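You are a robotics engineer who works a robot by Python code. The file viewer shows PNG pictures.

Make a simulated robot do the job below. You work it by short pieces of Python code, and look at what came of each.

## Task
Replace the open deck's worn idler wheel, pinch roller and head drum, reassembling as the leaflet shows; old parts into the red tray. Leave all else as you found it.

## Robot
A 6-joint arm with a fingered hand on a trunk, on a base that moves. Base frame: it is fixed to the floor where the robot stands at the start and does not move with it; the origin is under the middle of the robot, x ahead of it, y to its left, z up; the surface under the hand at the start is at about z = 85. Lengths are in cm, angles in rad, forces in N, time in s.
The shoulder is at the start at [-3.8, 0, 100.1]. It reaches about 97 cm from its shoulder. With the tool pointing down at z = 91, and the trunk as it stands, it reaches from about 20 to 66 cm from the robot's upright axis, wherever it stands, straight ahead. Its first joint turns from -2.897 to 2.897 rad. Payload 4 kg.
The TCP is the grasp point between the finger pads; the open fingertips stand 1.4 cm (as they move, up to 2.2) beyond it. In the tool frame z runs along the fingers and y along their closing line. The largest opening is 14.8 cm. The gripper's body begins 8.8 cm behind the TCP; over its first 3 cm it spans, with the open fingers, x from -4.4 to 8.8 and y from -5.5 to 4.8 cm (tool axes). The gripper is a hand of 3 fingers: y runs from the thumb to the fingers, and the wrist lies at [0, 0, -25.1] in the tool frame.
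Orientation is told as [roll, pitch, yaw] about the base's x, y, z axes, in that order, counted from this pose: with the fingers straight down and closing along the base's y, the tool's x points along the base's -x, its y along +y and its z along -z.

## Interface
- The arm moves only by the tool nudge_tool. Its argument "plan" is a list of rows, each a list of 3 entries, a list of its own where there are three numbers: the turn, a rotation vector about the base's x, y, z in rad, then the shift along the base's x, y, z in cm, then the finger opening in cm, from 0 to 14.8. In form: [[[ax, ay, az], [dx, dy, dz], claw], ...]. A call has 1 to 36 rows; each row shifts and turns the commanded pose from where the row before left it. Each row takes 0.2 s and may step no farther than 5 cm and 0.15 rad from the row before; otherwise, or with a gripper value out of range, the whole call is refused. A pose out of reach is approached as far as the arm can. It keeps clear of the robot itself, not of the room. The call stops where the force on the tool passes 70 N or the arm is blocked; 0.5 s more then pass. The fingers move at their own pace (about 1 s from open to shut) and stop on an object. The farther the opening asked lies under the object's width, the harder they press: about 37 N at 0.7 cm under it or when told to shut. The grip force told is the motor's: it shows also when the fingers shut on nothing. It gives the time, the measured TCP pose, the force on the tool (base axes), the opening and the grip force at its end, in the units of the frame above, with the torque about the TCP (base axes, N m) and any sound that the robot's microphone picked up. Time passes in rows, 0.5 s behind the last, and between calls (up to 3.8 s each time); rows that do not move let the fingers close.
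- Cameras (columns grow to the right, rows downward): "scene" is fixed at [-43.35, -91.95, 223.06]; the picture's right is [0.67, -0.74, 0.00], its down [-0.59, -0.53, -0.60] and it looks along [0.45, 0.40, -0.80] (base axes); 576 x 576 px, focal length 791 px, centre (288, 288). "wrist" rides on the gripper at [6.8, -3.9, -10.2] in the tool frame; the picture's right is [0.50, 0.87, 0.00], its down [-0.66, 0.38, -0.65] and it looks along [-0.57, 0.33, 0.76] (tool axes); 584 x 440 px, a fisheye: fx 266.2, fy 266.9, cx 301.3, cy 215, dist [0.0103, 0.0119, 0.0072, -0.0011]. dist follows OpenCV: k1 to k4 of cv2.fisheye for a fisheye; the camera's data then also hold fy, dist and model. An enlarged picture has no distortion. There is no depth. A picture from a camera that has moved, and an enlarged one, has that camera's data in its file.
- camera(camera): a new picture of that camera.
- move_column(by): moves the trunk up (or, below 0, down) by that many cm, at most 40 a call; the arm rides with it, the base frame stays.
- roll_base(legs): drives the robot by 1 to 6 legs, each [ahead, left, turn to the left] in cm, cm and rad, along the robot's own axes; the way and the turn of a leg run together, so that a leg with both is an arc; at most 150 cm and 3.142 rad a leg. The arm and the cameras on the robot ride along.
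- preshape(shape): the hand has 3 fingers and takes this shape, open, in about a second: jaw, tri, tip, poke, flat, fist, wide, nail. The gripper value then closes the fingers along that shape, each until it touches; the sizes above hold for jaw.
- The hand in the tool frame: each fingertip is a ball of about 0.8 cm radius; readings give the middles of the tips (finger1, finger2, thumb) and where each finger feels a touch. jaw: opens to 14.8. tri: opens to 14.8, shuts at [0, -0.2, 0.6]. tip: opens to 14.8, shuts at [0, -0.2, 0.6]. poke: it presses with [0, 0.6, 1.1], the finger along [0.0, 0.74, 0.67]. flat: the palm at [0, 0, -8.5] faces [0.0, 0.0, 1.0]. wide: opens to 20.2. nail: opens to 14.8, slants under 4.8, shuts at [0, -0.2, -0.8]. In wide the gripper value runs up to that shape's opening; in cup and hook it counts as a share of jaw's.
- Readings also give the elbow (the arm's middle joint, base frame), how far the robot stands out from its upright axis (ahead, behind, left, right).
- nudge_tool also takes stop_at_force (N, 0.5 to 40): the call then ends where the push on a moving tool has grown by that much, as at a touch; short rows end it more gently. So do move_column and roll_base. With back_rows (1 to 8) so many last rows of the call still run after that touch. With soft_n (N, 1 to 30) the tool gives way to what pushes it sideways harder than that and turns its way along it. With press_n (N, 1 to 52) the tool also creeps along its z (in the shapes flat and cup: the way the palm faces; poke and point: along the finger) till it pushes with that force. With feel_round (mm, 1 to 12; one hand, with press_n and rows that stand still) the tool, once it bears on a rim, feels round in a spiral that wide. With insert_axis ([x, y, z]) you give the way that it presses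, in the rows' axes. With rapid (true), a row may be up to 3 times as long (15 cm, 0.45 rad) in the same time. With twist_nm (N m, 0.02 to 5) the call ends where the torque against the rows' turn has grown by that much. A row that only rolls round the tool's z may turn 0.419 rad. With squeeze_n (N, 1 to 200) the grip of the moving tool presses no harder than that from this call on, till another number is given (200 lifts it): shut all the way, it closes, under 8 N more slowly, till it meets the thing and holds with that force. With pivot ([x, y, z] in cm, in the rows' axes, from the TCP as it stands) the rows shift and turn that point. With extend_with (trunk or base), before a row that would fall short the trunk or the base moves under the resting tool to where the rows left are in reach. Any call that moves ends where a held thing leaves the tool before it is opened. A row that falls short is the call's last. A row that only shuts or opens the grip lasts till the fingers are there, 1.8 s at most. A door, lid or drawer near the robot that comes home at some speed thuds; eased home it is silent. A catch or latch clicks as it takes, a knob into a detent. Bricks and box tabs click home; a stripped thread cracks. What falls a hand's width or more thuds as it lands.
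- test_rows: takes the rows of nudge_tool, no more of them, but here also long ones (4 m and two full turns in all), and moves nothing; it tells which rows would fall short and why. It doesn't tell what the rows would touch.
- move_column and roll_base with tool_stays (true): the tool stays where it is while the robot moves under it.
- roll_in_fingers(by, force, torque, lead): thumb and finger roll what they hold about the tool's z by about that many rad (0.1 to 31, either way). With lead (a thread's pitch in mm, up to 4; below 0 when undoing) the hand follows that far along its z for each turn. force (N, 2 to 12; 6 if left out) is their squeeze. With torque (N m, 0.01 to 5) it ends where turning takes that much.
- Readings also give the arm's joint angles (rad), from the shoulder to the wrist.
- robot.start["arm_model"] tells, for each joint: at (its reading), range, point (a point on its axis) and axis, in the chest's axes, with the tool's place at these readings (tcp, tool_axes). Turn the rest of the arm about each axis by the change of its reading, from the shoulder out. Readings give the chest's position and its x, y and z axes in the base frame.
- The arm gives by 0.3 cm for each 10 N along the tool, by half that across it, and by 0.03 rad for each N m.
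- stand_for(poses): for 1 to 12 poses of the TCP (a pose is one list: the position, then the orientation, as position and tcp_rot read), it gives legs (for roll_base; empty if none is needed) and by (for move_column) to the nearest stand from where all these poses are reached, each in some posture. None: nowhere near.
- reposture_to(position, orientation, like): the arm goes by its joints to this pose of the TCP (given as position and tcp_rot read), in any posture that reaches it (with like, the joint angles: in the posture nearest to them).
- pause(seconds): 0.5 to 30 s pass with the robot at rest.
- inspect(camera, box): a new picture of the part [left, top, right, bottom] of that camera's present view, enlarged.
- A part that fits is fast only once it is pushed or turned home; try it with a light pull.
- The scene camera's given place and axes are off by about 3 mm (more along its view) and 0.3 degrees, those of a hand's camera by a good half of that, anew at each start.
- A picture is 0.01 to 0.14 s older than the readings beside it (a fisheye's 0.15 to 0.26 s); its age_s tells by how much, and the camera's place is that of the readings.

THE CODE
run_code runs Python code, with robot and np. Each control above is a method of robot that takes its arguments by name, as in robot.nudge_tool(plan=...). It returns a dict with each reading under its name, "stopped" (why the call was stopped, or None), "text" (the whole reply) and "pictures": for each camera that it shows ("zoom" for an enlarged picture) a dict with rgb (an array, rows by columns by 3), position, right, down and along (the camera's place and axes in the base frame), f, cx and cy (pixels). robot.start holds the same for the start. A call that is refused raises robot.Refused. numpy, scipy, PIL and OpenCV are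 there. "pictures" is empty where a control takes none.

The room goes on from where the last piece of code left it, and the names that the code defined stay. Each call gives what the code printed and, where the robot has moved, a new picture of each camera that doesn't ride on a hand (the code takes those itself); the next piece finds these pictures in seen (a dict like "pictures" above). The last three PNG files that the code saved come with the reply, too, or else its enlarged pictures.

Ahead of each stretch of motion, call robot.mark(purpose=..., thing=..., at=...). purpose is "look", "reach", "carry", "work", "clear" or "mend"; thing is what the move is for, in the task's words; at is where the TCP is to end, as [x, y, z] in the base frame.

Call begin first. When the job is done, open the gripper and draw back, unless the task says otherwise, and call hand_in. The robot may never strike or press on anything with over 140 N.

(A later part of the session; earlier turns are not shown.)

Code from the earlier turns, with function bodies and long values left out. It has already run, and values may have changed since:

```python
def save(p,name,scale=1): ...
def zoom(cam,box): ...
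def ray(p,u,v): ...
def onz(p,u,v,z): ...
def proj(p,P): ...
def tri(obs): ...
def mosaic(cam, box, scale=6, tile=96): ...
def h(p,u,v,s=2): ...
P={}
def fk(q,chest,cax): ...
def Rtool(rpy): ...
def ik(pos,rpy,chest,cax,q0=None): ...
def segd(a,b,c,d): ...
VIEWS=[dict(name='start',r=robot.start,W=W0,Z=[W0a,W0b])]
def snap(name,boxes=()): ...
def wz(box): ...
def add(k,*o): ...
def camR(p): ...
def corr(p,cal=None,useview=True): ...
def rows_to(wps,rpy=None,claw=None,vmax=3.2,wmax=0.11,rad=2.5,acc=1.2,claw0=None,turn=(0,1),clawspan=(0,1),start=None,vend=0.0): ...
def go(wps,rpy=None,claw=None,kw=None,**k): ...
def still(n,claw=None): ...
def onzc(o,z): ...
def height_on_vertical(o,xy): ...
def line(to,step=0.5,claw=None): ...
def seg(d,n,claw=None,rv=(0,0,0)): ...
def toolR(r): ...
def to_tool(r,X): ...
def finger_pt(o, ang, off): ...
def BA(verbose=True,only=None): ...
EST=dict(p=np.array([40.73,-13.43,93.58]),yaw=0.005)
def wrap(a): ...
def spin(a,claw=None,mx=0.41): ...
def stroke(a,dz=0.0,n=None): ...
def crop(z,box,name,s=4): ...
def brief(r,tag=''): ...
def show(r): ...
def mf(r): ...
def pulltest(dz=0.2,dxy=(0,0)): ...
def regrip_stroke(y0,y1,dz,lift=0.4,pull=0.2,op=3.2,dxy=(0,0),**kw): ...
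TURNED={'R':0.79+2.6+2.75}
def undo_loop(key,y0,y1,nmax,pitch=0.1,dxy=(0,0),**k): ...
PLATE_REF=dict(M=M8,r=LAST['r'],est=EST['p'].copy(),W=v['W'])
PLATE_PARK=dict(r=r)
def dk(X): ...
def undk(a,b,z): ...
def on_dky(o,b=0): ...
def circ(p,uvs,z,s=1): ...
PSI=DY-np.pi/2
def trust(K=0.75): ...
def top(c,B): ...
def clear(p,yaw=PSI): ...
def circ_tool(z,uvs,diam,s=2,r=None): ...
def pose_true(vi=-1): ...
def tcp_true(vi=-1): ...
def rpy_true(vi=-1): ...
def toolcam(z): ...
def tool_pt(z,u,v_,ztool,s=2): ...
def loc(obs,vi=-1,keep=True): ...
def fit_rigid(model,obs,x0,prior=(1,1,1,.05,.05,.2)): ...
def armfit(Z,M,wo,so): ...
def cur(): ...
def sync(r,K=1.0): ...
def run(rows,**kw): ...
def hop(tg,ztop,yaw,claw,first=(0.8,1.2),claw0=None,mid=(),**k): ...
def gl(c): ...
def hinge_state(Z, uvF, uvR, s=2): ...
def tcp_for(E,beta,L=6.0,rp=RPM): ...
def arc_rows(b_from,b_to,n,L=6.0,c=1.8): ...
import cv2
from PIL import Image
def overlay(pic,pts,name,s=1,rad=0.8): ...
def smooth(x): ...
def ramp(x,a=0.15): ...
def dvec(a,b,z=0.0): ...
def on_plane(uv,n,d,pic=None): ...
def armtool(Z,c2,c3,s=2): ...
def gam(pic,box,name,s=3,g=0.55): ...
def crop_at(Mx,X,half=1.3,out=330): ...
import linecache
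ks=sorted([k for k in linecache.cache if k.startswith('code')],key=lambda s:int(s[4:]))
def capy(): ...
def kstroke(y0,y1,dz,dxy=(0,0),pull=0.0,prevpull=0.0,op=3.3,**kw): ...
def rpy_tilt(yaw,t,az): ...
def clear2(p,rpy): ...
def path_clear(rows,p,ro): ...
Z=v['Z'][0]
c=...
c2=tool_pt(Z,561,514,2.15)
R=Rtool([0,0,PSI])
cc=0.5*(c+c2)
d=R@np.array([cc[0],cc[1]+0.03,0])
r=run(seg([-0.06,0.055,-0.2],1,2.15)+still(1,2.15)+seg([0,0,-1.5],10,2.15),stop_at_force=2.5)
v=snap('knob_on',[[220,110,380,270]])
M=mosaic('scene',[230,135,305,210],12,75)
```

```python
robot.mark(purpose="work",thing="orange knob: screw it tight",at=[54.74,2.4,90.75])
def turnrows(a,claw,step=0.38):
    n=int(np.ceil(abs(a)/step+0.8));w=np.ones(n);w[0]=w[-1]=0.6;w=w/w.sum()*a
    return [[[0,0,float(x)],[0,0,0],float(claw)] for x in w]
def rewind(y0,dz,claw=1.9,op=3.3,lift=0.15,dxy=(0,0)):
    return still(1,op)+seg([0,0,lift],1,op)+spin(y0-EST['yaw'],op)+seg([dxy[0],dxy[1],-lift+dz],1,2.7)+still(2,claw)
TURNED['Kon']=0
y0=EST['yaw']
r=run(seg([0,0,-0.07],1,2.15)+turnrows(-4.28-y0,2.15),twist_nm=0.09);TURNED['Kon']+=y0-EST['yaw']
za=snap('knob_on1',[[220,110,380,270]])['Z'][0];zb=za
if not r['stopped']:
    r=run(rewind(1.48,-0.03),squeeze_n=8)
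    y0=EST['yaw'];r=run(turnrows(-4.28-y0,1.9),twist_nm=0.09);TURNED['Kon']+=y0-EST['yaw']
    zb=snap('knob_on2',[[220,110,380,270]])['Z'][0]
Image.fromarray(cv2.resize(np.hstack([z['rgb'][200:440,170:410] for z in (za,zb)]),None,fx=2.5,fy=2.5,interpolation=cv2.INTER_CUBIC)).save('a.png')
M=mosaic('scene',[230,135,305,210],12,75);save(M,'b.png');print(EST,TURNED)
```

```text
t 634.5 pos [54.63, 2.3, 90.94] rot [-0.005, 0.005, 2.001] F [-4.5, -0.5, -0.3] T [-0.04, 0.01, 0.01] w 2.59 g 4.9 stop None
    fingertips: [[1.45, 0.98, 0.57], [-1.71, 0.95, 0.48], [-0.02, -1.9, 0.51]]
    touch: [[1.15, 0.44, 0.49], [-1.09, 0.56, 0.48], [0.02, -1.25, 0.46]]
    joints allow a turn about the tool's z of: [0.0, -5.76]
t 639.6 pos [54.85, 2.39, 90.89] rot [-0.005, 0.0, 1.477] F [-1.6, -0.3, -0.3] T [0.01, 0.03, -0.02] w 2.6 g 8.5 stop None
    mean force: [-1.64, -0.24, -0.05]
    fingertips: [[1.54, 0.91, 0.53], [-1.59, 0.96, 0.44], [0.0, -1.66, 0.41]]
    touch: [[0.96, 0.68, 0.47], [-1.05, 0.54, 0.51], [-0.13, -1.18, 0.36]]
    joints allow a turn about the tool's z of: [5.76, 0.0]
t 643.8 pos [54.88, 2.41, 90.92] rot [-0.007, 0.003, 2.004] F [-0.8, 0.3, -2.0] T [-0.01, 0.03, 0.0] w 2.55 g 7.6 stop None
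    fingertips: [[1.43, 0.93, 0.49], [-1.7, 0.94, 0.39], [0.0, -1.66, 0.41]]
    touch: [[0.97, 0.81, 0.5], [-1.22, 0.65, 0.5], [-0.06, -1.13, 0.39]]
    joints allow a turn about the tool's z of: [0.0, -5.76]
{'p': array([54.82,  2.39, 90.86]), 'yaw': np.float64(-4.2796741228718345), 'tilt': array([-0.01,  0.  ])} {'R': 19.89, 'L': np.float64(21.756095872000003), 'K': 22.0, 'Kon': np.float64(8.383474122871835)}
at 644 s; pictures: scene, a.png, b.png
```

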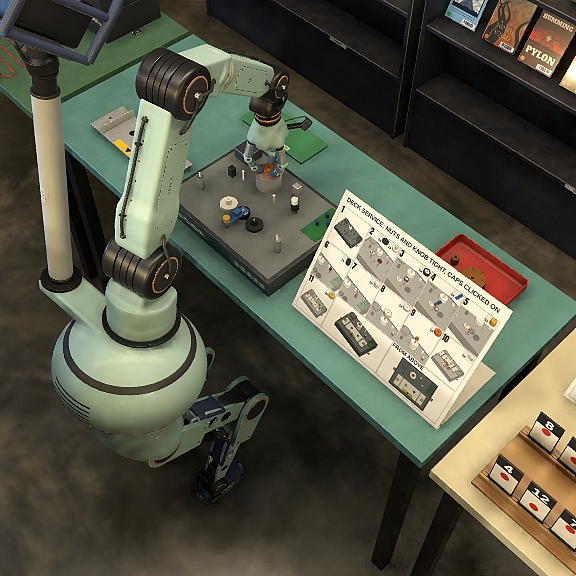

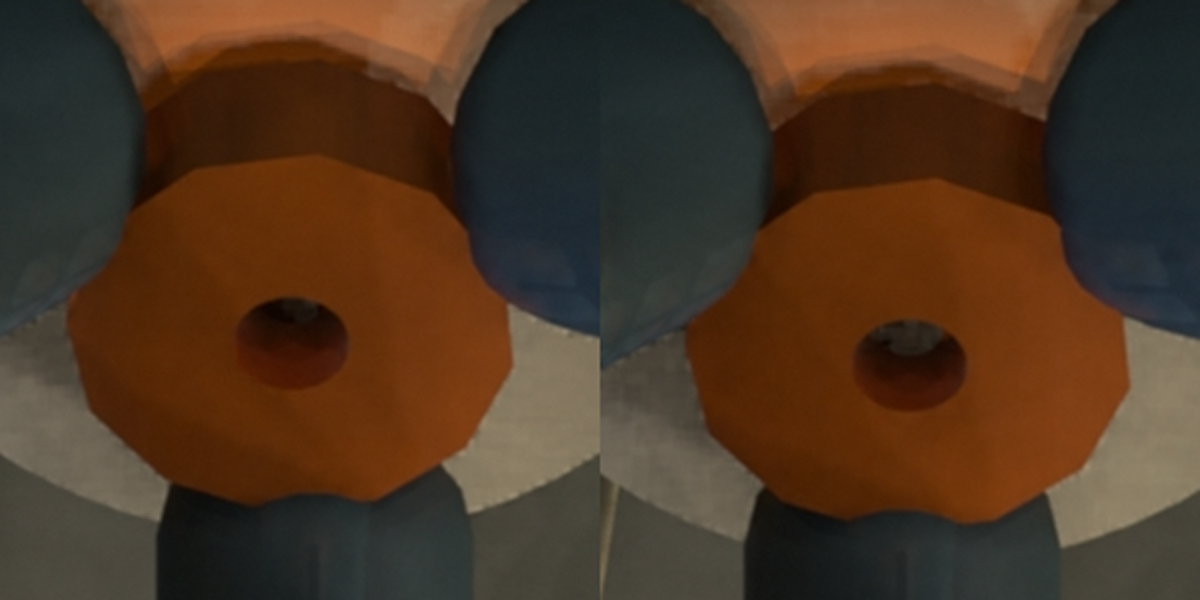

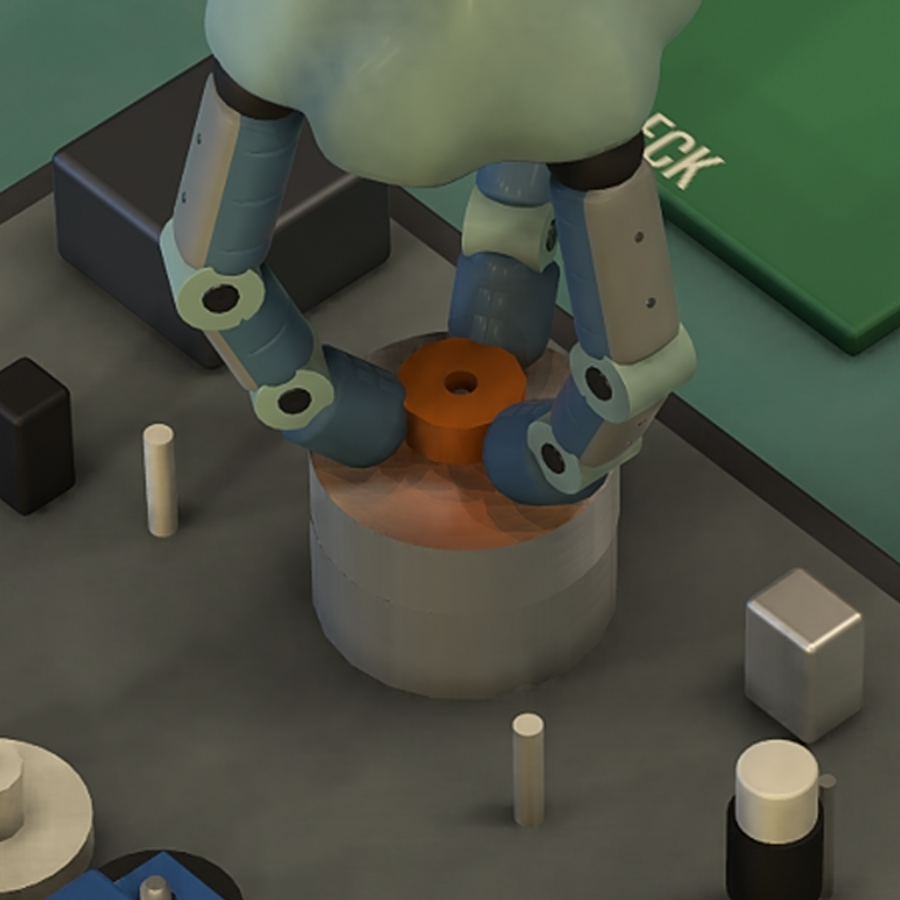

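```python
for i in range(2):
    r=run(rewind(1.48,-0.02,dxy=(-0.07,0) if i==0 else (0,0)),squeeze_n=8)
    y0=EST['yaw'];r=run(turnrows(-4.28-y0,1.9),twist_nm=0.09);TURNED['Kon']+=y0-EST['yaw']
    if r['stopped']: break
print(r['text'])
zb=snap('knob_on3',[[220,110,380,270]])['Z'][0];save(zb,'a.png',2)
M=mosaic('scene',[230,135,305,210],12,75);save(M,'b.png');print(EST,TURNED)
```

```text
t 649.6 pos [54.69, 2.4, 90.93] rot [0.001, 0.001, 1.482] F [-1.5, 2.7, 0.6] T [0.0, 0.0, 0.01] w 2.72 g 7.8 stop None
    mean force: [-0.92, 1.45, 0.48]
    fingertips: [[1.47, 0.96, 0.41], [-1.67, 0.94, 0.44], [0.07, -1.78, 0.39]]
    touch: [[1.01, 0.62, 0.36], [-1.09, 0.84, 0.53], [0.12, -1.19, 0.45]]
    joints allow a turn about the tool's z of: [5.76, 0.0]
t 653.3 pos [54.73, 2.34, 90.85] rot [-0.002, -0.002, 2.001] F [-0.1, 1.2, 0.1] T [-0.04, 0.02, 0.02] w 2.73 g 5.5 stop None
    fingertips: [[1.47, 0.96, 0.41], [-1.65, 0.94, 0.53], [0.05, -1.88, 0.49]]
    touch: [[1.0, 0.6, 0.35], [-1.11, 0.67, 0.44], [-0.08, -1.29, 0.45]]
    joints allow a turn about the tool's z of: [0.0, -5.76]
t 658.3 pos [54.72, 2.37, 90.85] rot [-0.004, 0.004, 1.482] F [-2.3, 0.6, 1.4] T [-0.02, -0.03, -0.02] w 2.75 g 8.1 stop None
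    mean force: [-2.11, 0.77, 0.34]
    fingertips: [[1.58, 0.87, 0.49], [-1.61, 1.01, 0.57], [0.0, -1.82, 0.43]]
    touch: [[1.19, 0.51, 0.47], [-1.23, 0.58, 0.5], [-0.09, -1.16, 0.39]]
    joints allow a turn about the tool's z of: [5.76, 0.0]
t 662.0 pos [54.68, 2.49, 90.91] rot [-0.003, 0.004, 2.0] F [-4.0, 1.5, 0.0] T [-0.03, -0.01, 0.07] w 2.64 g 7.6 stop None
    fingertips: [[1.64, 0.76, 0.53], [-1.59, 1.04, 0.5], [0.0, -1.82, 0.43]]
    touch: [[1.04, 0.49, 0.45], [-1.16, 0.81, 0.52], [0.2, -1.32, 0.4]]
    joints allow a turn about the tool's z of: [0.0, -5.76]
t: 662.0
position: [54.68, 2.49, 90.91]
tcp_rot: [-0.003, 0.004, 2.0]
ft_force: [-4.0, 1.5, 0.0]
ft_torque: [-0.03, -0.01, 0.07]
grip_width: 2.64
grasp_force: 7.6
shape: wide
fingertips: [[1.64, 0.76, 0.53], [-1.59, 1.04, 0.5], [0.0, -1.82, 0.43]]
touch: [[1.04, 0.49, 0.45], [-1.16, 0.81, 0.52], [0.2, -1.32, 0.4]]
joint angles: [-0.166, 0.108, 0.0, 1.948, -0.045, 0.888, 2.901]
elbow: [25.84, -3.01, 134.55]
joints allow a turn about the tool's z of: [0.0, -5.76]
trunk travel left (down, up): [-15.0, 16.7]
robot x, y, heading: [14.72, -3.96, -0.004]
stands out: [48.9, 31.6, 34.5, 26.0]
chest position: [8.14, -4.03, 100.67]
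chest axes: [[0.9806, -0.0026, -0.1958], [0.0026, 1.0, -0.0002], [0.1958, -0.0003, 0.9806]]
{'p': array([54.74,  2.37, 90.82]), 'yaw': np.float64(-4.279999999999999), 'tilt': array([-0.,  0.])} {'R': 19.89, 'L': np.float64(21.756095872000003), 'K': 22.0, 'Kon': np.float64(19.90434824574367)}
at 662 s; pictures: scene, a.png, b.png
```

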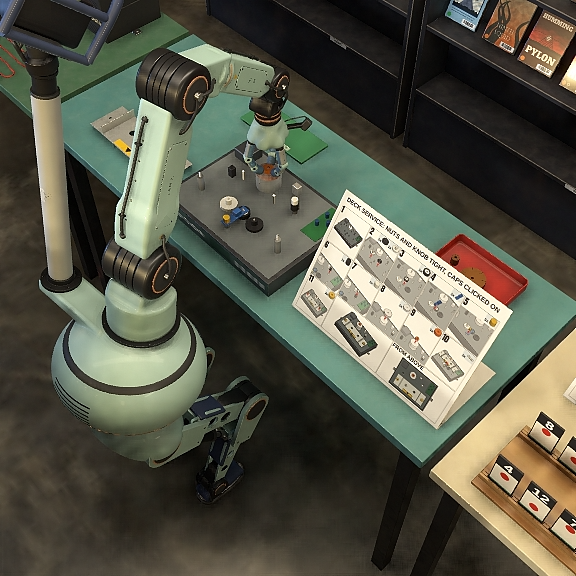

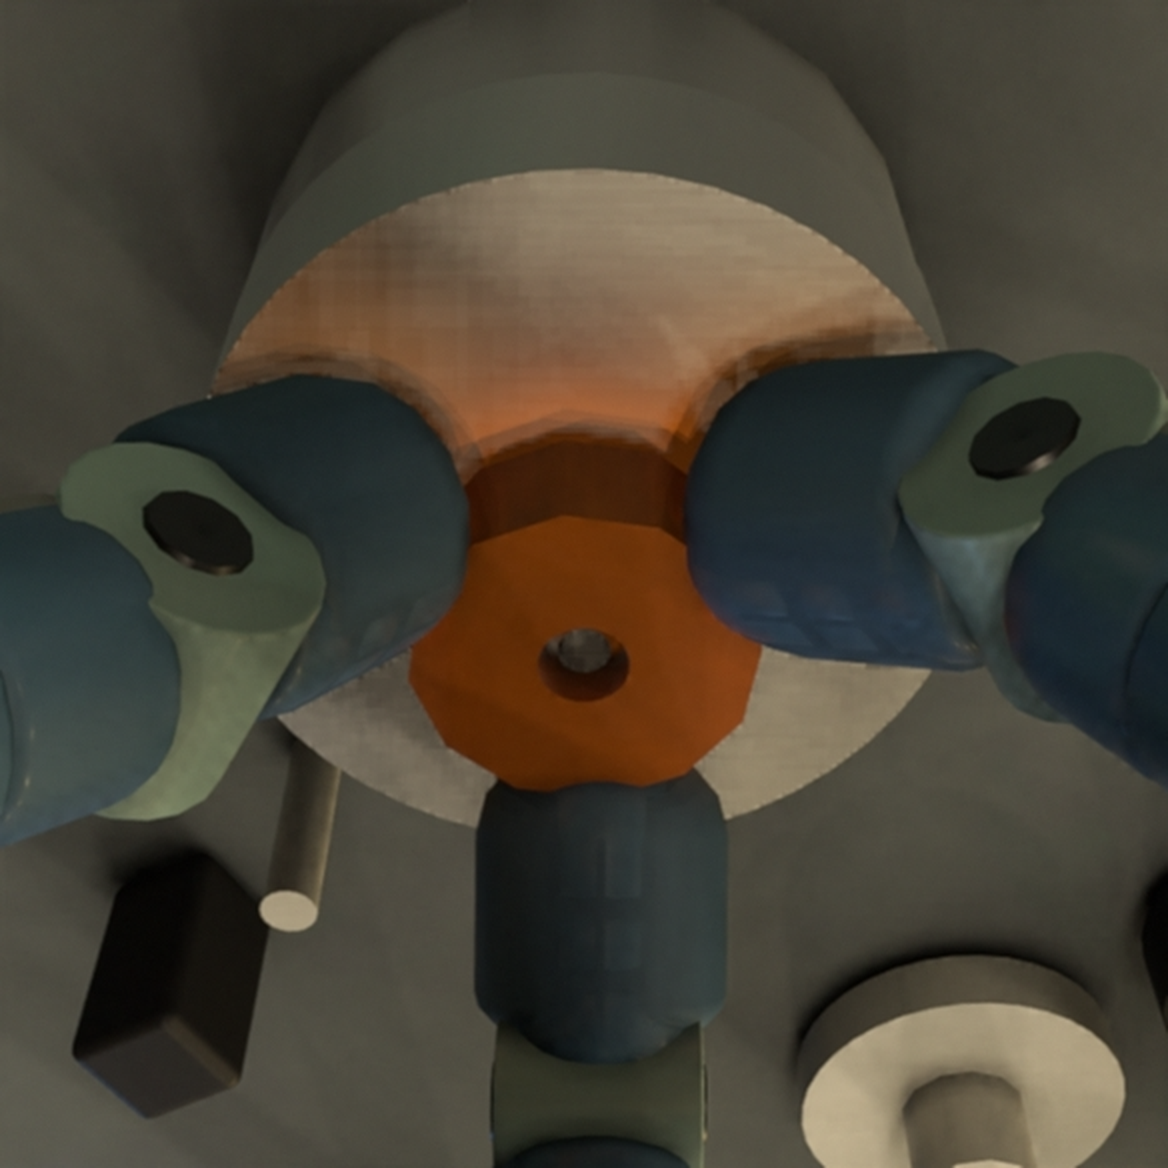

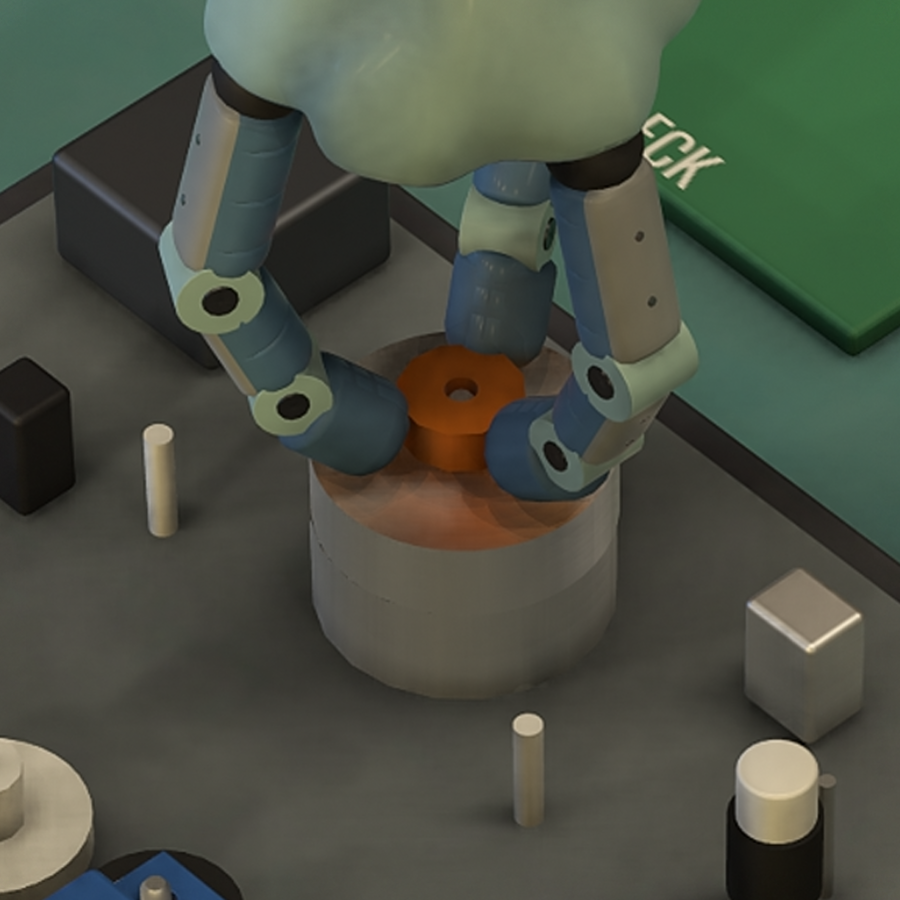

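```python
r=run(rewind(-2.7,0.0,claw=1.5,dxy=(-0.06,0.02)),squeeze_n=14)
za=snap('knob_t0',[[220,110,380,270]])['Z'][0];Ma=mosaic('scene',[250,150,285,185],16,50)
y0=EST['yaw']
r=run(seg([0,0,0],24,1.5,rv=(0,0,-1.5)),twist_nm=0.17)
print(r['text']);print('turned',y0-EST['yaw'])
zb=snap('knob_t1',[[220,110,380,270]])['Z'][0];Mb=mosaic('scene',[250,150,285,185],16,50)
Image.fromarray(cv2.resize(np.hstack([z['rgb'][200:440,170:410] for z in (za,zb)]),None,fx=2.5,fy=2.5,interpolation=cv2.INTER_CUBIC)).save('a.png')
Image.fromarray(np.hstack([Ma['rgb'],Mb['rgb']])).save('b.png')
```

```text
t 664.8 pos [54.7, 2.44, 90.88] rot [-0.001, 0.0, -2.704] F [-1.2, -1.2, 0.0] T [0.02, 0.0, -0.01] w 2.95 g 10.0 stop None
    mean force: [-0.31, -0.7, 0.13]
    fingertips: [[1.55, 0.78, 0.36], [-1.53, 1.01, 0.45], [-0.08, -1.94, 0.37]]
    touch: [[0.94, 0.56, 0.39], [-1.09, 0.77, 0.42], [0.05, -1.4, 0.38]]
    joints allow a turn about the tool's z of: [1.571, -4.189]
t 669.0 pos [54.79, 2.25, 90.79] rot [-0.006, 0.002, 2.941] F [-0.1, 0.7, -0.6] T [0.0, 0.04, 0.19] w 2.82 g 14.3 stop stopped in row 11: the torque grew by the amount asked; the commanded pose is now the measured one
    fingertips: [[1.39, 0.7, 0.29], [-1.53, 1.01, 0.45], [0.04, -1.86, 0.42]]
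    touch: [[0.93, 0.53, 0.23], [-1.3, 0.72, 0.4], [-0.08, -1.36, 0.39]]
    joints allow a turn about the tool's z of: [1.047, -4.887]
    stopped in row 11: the torque grew by the amount asked; the commanded pose is now the measured one
t: 669.0
position: [54.79, 2.25, 90.79]
tcp_rot: [-0.006, 0.002, 2.941]
ft_force: [-0.1, 0.7, -0.6]
ft_torque: [0.0, 0.04, 0.19]
grip_width: 2.82
grasp_force: 14.3
shape: wide
fingertips: [[1.39, 0.7, 0.29], [-1.53, 1.01, 0.45], [0.04, -1.86, 0.42]]
touch: [[0.93, 0.53, 0.23], [-1.3, 0.72, 0.4], [-0.08, -1.36, 0.39]]
joint angles: [-0.159, 0.11, 0.0, 1.944, -0.033, 0.888, 1.946]
elbow: [25.92, -2.94, 134.49]
joints allow a turn about the tool's z of: [1.047, -4.887]
trunk travel left (down, up): [-15.0, 16.7]
robot x, y, heading: [14.72, -3.97, -0.006]
stands out: [50.2, 31.6, 34.5, 26.0]
chest position: [8.17, -4.06, 100.67]
chest axes: [[0.9806, -0.0026, -0.1961], [0.0026, 1.0, 0.0], [0.1961, -0.0005, 0.9806]]
stopped in row 11: the torque grew by the amount asked; the commanded pose is now the measured one
turned 0.6405853071795864
at 669 s; pictures: scene, a.png, b.png
```

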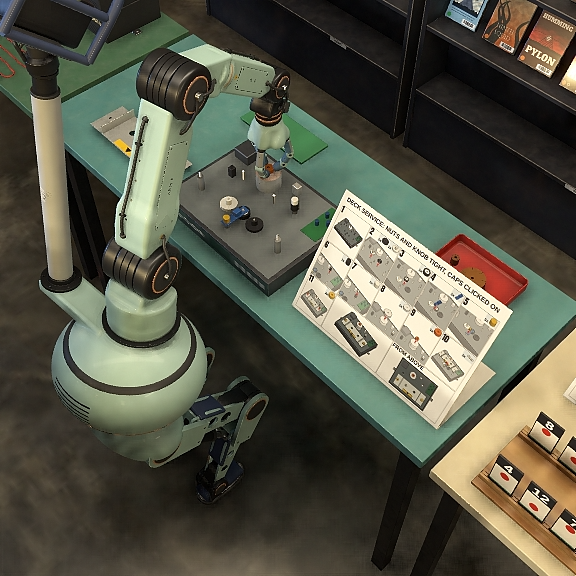

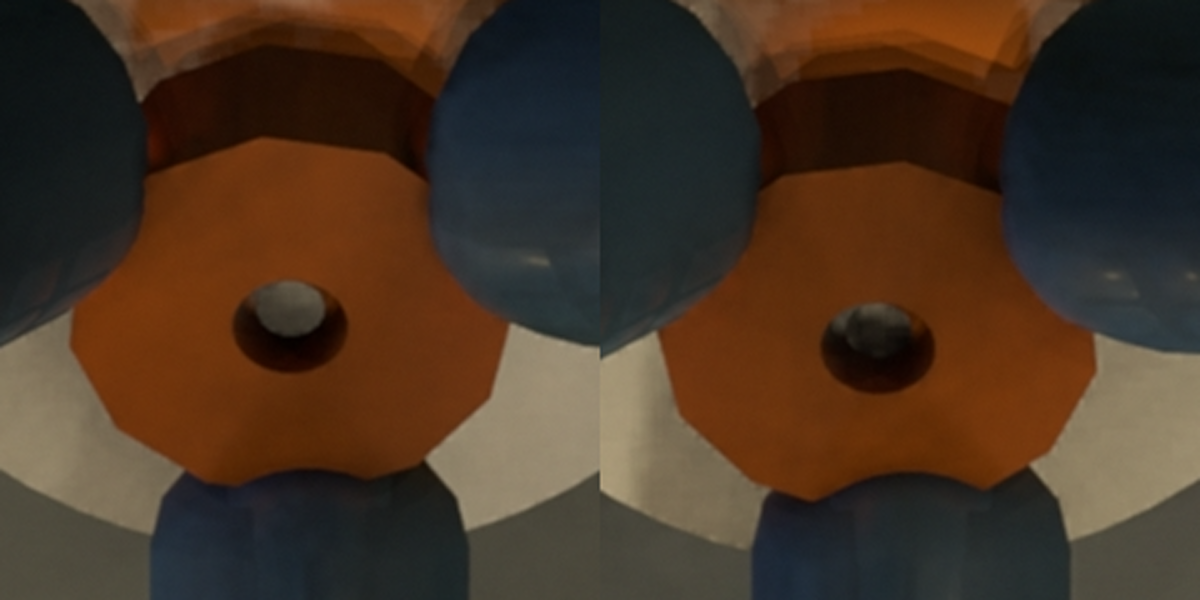

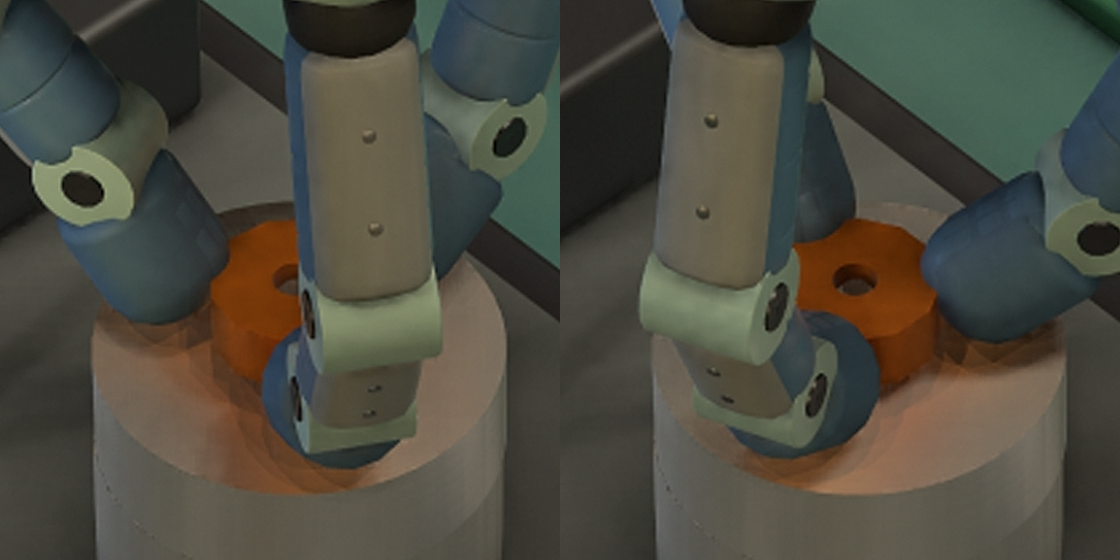

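```python
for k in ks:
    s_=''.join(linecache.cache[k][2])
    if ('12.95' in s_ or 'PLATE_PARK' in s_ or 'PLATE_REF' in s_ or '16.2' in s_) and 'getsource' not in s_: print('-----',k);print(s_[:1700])
print(PLATE_PARK.keys(),PLATE_REF.keys())
save(PLATE_PARK['W'],'a.png',2)
Mp=mosaic('scene',[85,95,205,195],9,70);save(Mp,'b.png')
save(PLATE_REF['M'],'c.png')
```

```text
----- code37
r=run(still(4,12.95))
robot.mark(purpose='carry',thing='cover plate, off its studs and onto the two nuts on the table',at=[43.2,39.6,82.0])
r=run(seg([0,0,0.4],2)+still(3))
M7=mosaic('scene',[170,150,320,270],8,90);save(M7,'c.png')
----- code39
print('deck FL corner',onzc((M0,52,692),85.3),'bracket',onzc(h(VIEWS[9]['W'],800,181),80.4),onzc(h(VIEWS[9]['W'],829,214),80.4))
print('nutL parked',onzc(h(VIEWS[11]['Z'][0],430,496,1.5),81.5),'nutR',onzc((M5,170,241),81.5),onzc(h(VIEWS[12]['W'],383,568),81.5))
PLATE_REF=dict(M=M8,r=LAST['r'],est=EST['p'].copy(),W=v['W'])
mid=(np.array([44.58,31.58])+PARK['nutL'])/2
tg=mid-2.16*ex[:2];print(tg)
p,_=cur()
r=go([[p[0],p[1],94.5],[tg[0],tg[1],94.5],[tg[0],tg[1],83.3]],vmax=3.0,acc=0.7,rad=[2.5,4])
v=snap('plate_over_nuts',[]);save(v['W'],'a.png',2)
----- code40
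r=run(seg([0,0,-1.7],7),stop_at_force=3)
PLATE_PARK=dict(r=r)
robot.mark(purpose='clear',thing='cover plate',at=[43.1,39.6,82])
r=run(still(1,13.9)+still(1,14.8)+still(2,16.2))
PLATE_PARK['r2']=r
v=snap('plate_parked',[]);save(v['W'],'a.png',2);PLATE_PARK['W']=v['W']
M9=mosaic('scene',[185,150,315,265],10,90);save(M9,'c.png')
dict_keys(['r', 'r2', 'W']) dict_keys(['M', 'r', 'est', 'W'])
at 669 s; pictures: a.png, b.png, c.png
```

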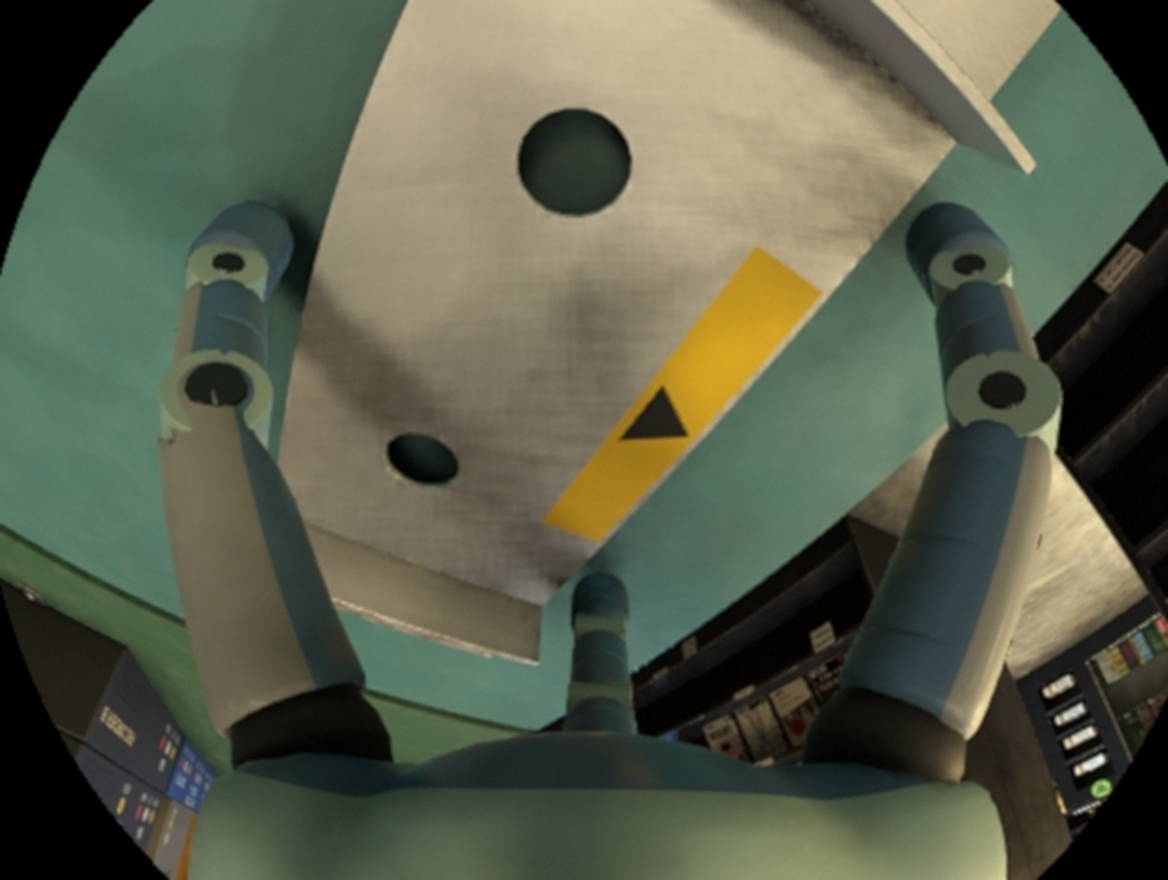

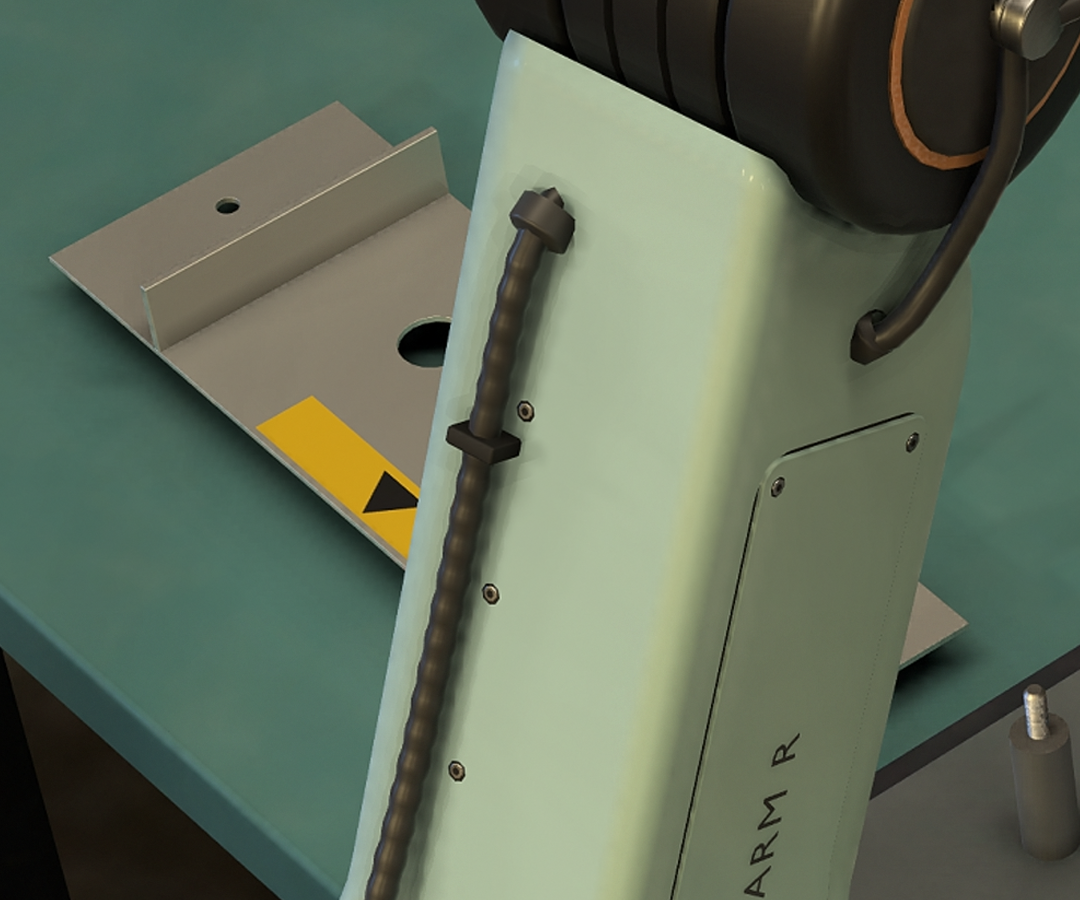

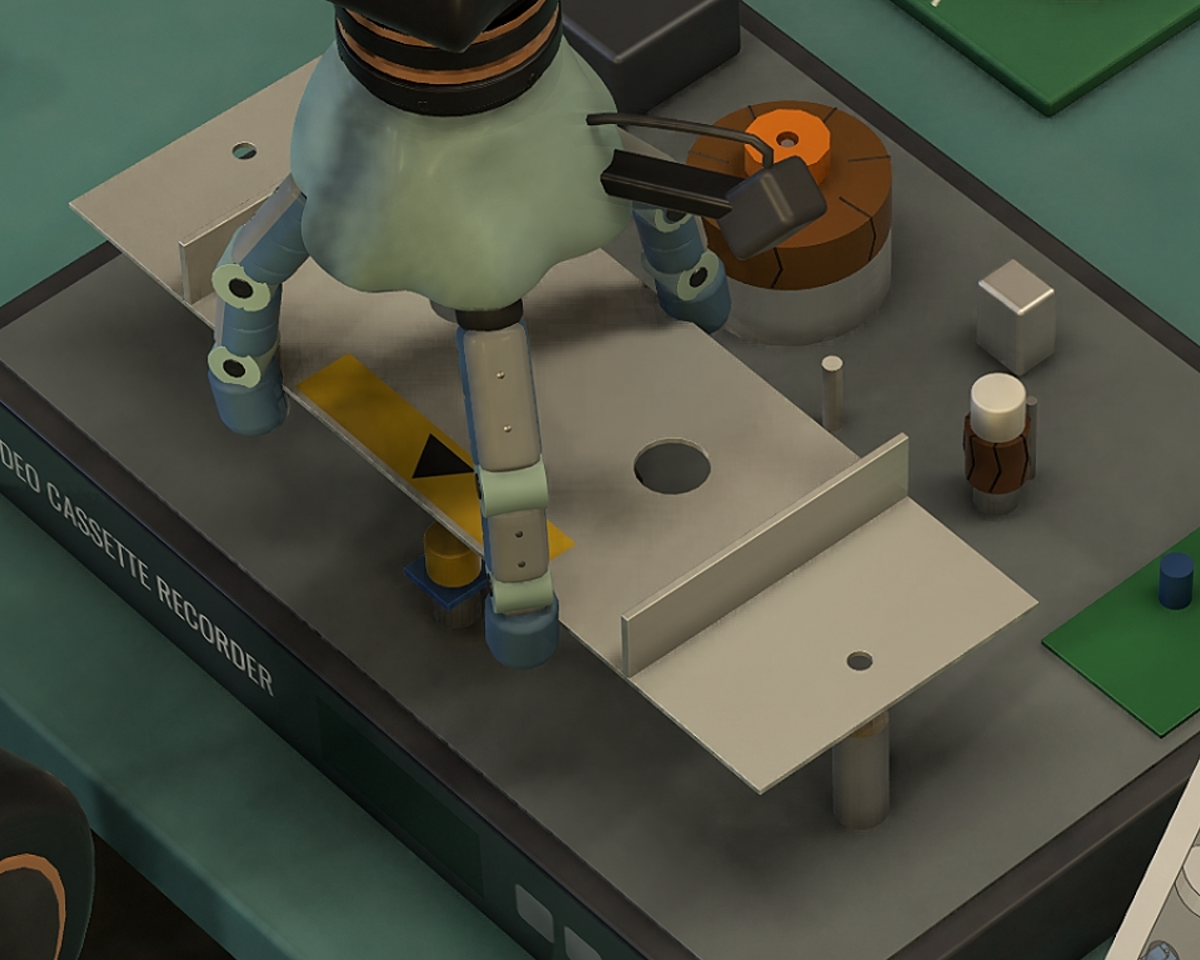

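```python
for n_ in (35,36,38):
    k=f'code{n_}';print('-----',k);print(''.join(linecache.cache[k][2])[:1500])
for nm,r_ in (('park',PLATE_PARK['r']),('park2',PLATE_PARK['r2']),('ref',PLATE_REF['r'])):
    print(nm,{k:r_.get(k) for k in ('position','tcp_rot','ft_force','grip_width','grasp_force','fingertips','touch','robot x, y, heading')})
print([(i,x['name']) for i,x in enumerate(VIEWS[:24])])
ML=mosaic('scene',[295,195,420,360],7,75);save(ML,'a.png')
ML=mosaic('scene',[385,230,510,425],6,75);save(ML,'b.png')
save(PLATE_REF['W'],'c.png',2)
```

```text
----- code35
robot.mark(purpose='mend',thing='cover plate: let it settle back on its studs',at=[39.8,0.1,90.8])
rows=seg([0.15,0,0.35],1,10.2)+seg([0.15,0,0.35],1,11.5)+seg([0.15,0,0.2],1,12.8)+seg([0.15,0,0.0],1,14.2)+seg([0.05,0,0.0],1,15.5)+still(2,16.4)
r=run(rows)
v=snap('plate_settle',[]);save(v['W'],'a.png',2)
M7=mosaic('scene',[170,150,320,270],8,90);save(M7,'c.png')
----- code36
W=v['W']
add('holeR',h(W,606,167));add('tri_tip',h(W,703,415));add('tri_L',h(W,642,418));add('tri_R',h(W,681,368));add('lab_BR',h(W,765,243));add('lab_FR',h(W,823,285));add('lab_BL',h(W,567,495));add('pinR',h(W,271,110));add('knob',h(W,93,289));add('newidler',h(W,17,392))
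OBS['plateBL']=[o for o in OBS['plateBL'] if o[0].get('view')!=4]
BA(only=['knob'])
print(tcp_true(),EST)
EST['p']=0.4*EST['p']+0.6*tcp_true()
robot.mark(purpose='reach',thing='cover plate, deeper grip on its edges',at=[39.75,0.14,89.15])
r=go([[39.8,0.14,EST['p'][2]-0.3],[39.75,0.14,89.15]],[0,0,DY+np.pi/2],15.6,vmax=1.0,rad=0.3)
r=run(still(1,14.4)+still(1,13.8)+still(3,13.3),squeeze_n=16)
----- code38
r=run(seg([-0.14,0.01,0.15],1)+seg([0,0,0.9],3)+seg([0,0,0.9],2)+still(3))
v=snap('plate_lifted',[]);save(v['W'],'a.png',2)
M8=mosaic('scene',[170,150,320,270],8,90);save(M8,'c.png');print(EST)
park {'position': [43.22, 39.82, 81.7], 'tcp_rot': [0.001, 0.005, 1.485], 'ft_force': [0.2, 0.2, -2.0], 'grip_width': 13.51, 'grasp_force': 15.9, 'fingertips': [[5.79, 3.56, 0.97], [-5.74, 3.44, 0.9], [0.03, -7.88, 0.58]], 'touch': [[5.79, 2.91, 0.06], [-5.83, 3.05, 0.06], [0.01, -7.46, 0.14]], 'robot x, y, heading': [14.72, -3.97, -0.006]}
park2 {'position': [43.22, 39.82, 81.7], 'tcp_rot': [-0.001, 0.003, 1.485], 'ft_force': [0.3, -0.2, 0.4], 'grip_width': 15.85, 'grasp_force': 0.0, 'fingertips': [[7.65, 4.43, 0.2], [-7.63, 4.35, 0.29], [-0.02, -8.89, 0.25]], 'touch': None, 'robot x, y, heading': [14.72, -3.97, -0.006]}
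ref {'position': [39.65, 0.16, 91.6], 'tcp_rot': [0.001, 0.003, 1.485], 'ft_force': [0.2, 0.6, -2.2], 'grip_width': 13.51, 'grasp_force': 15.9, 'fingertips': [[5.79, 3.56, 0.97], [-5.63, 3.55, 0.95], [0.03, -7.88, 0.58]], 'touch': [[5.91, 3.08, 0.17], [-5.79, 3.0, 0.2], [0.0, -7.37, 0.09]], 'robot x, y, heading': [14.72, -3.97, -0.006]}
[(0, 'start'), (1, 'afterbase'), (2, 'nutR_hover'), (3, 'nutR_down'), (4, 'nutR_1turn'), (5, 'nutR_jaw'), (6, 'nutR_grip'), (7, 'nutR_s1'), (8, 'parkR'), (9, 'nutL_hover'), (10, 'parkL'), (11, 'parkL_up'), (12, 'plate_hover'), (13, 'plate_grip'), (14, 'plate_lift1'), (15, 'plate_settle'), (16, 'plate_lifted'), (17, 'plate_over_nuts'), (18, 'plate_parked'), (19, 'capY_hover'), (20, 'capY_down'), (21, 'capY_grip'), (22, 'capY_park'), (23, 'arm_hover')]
at 669 s; pictures: a.png, b.png, c.png
```

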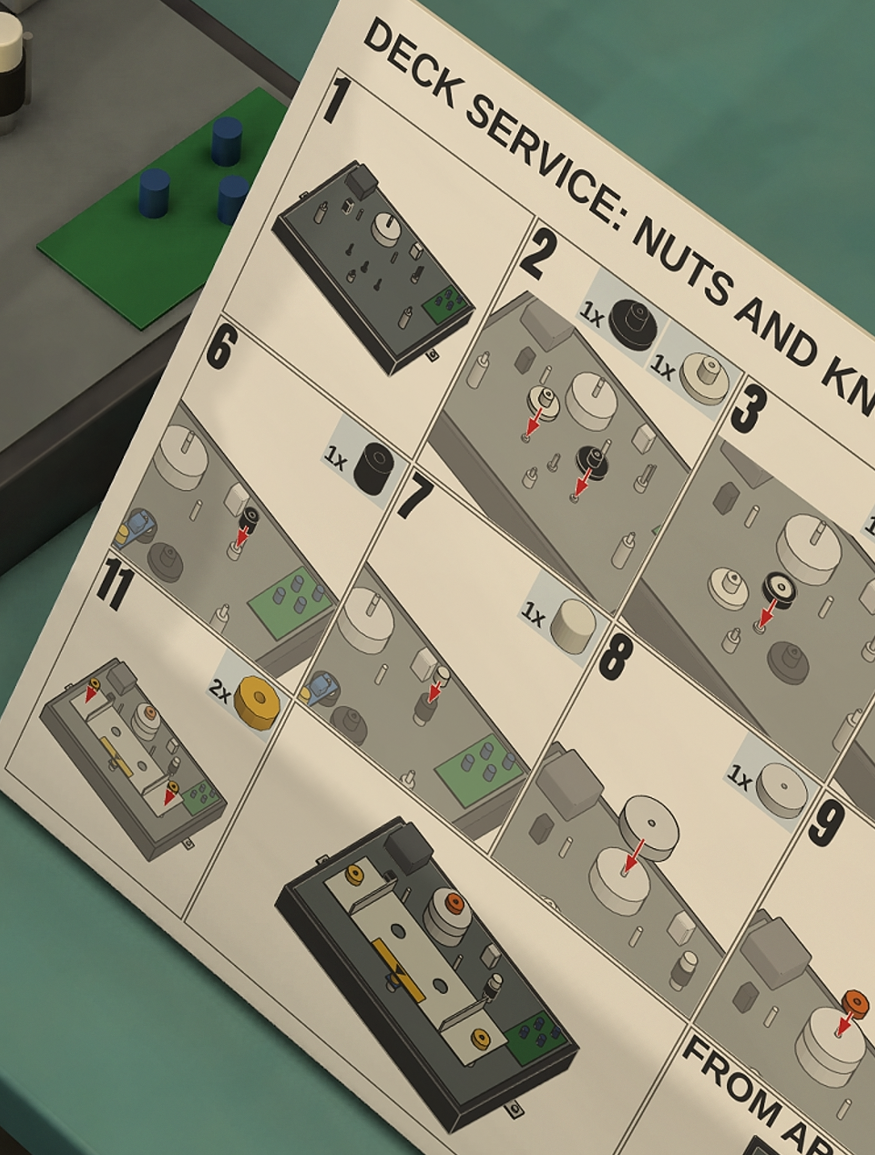

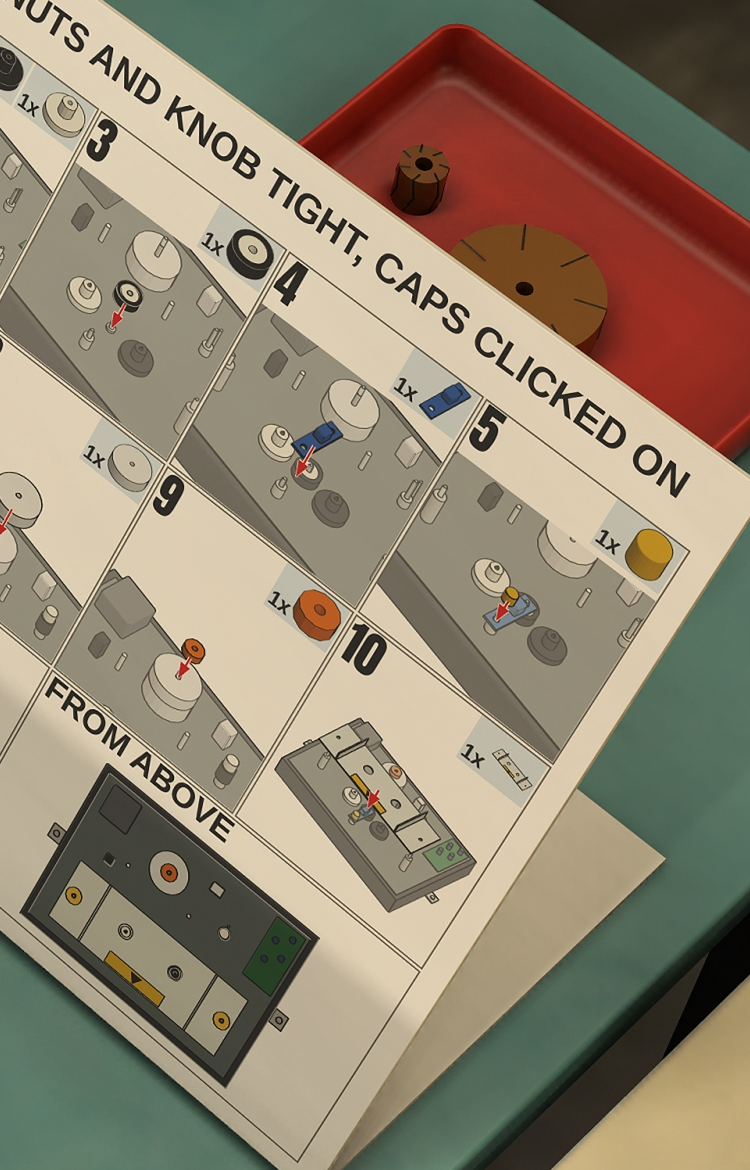

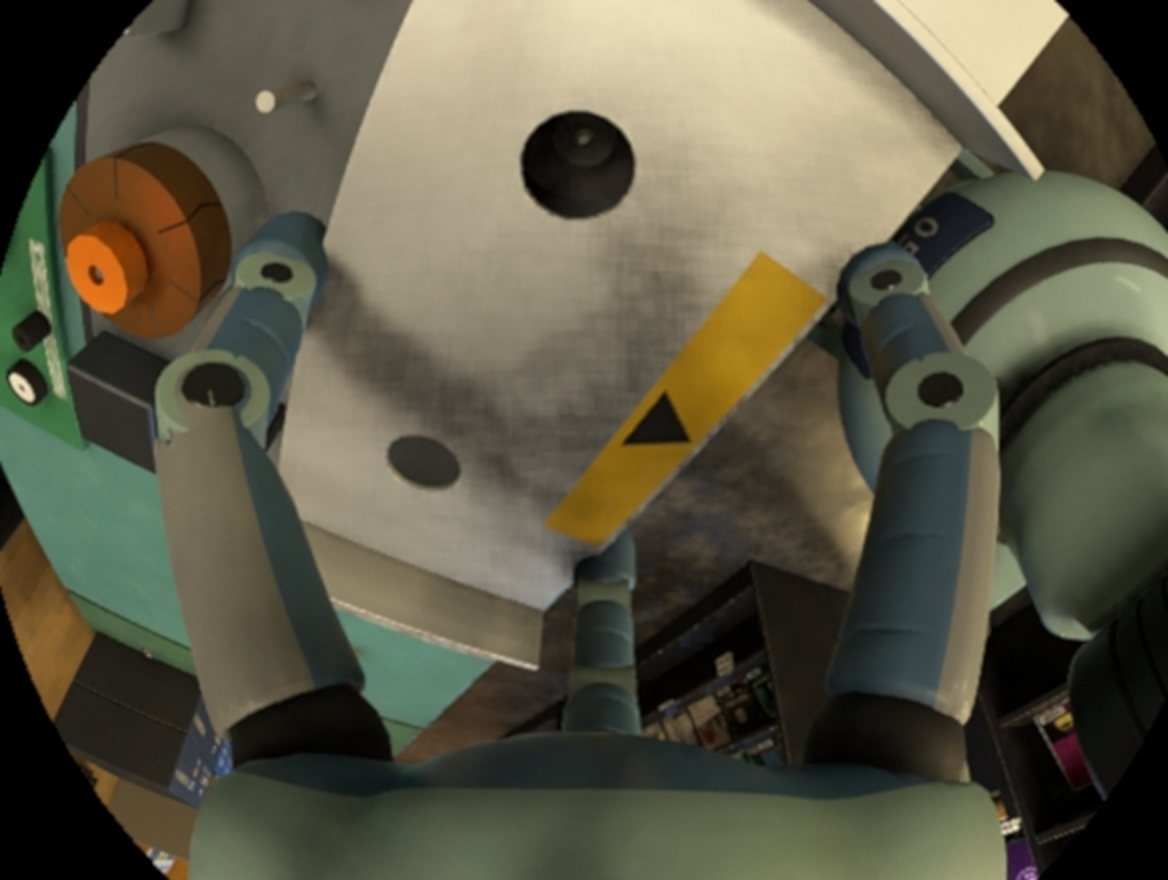

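```python
robot.mark(purpose="clear",thing="orange knob, tight",at=[54.75,2.35,93])
r=run(still(1,2.8)+still(2,3.4))
if not r.get('touch'):
    p,ro=cur();tg=np.array([43.2,39.8,82.7])
    robot.mark(purpose="reach",thing="cover plate",at=tg.tolist())
    rows=seg([0,0,0.8],1,3.4)+seg([0,0,1.5],1,3.4)
    for vm in np.arange(3.0,1.0,-0.02):
        rr=rows_to([[p[0],p[1],96],[tg[0],tg[1],95],[tg[0],tg[1],87.5]],None,16.2,start=(p+[0,0,2.3],ro),claw0=3.4,rad=[2.5,6],vmax=vm,acc=1.2,vend=1.0,clawspan=(0.3,0.85))
        if len(rr)>=34: break
    n=len(rr);w=np.ones(n);w[0]=w[-1]=0.6;w=w/w.sum()*(1.485-ro[2]);print(n,w.max(),vm)
    rows+=[[[0,0,float(w[i])],rr[i][1],rr[i][2]] for i in range(n)]
    tt=robot.test_rows(plan=rows)['text'];print(tt)
    if 'every row is in reach' in tt:
        r=run(rows)
        v=snap('plate_hover2',[]);save(v['W'],'a.png',2)
        M=mosaic('scene',[205,140,305,240],9,75);save(M,'b.png');print(EST)
```

```text
t 670.0 pos [54.77, 2.25, 90.82] rot [-0.008, 0.001, 2.937] F [0.2, -0.5, 1.1] T [-0.01, 0.02, -0.01] w 3.26 g 0.1 stop None
    mean force: [0.16, -0.23, -0.14]
    fingertips: [[1.63, 0.84, 0.3], [-1.87, 1.13, 0.35], [0.0, -2.08, 0.43]]
    joints allow a turn about the tool's z of: [1.047, -4.887]
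34 0.14544534057769837 1.4199999999999986
every row is in reach
fingertips at the last pose, as now bent (base frame): [[42.3, 38.5, 87.2], [42.3, 41.9, 87.0], [45.3, 39.8, 87.1]]
t 677.6 pos [43.39, 39.97, 87.47] rot [-0.008, 0.005, 1.476] F [-0.3, -0.8, -0.2] T [-0.03, -0.01, 0.02] w 15.95 g 0.0 stop None
    fingertips: [[7.69, 4.39, 0.21], [-7.69, 4.39, 0.15], [0.03, -8.88, 0.18]]
    joints allow a turn about the tool's z of: [4.887, -1.047]
{'p': array([43.28, 39.87, 87.49]), 'yaw': np.float64(1.4813999999999996), 'tilt': array([-0.01,  0.01])}
at 678 s; pictures: scene, a.png, b.png
```

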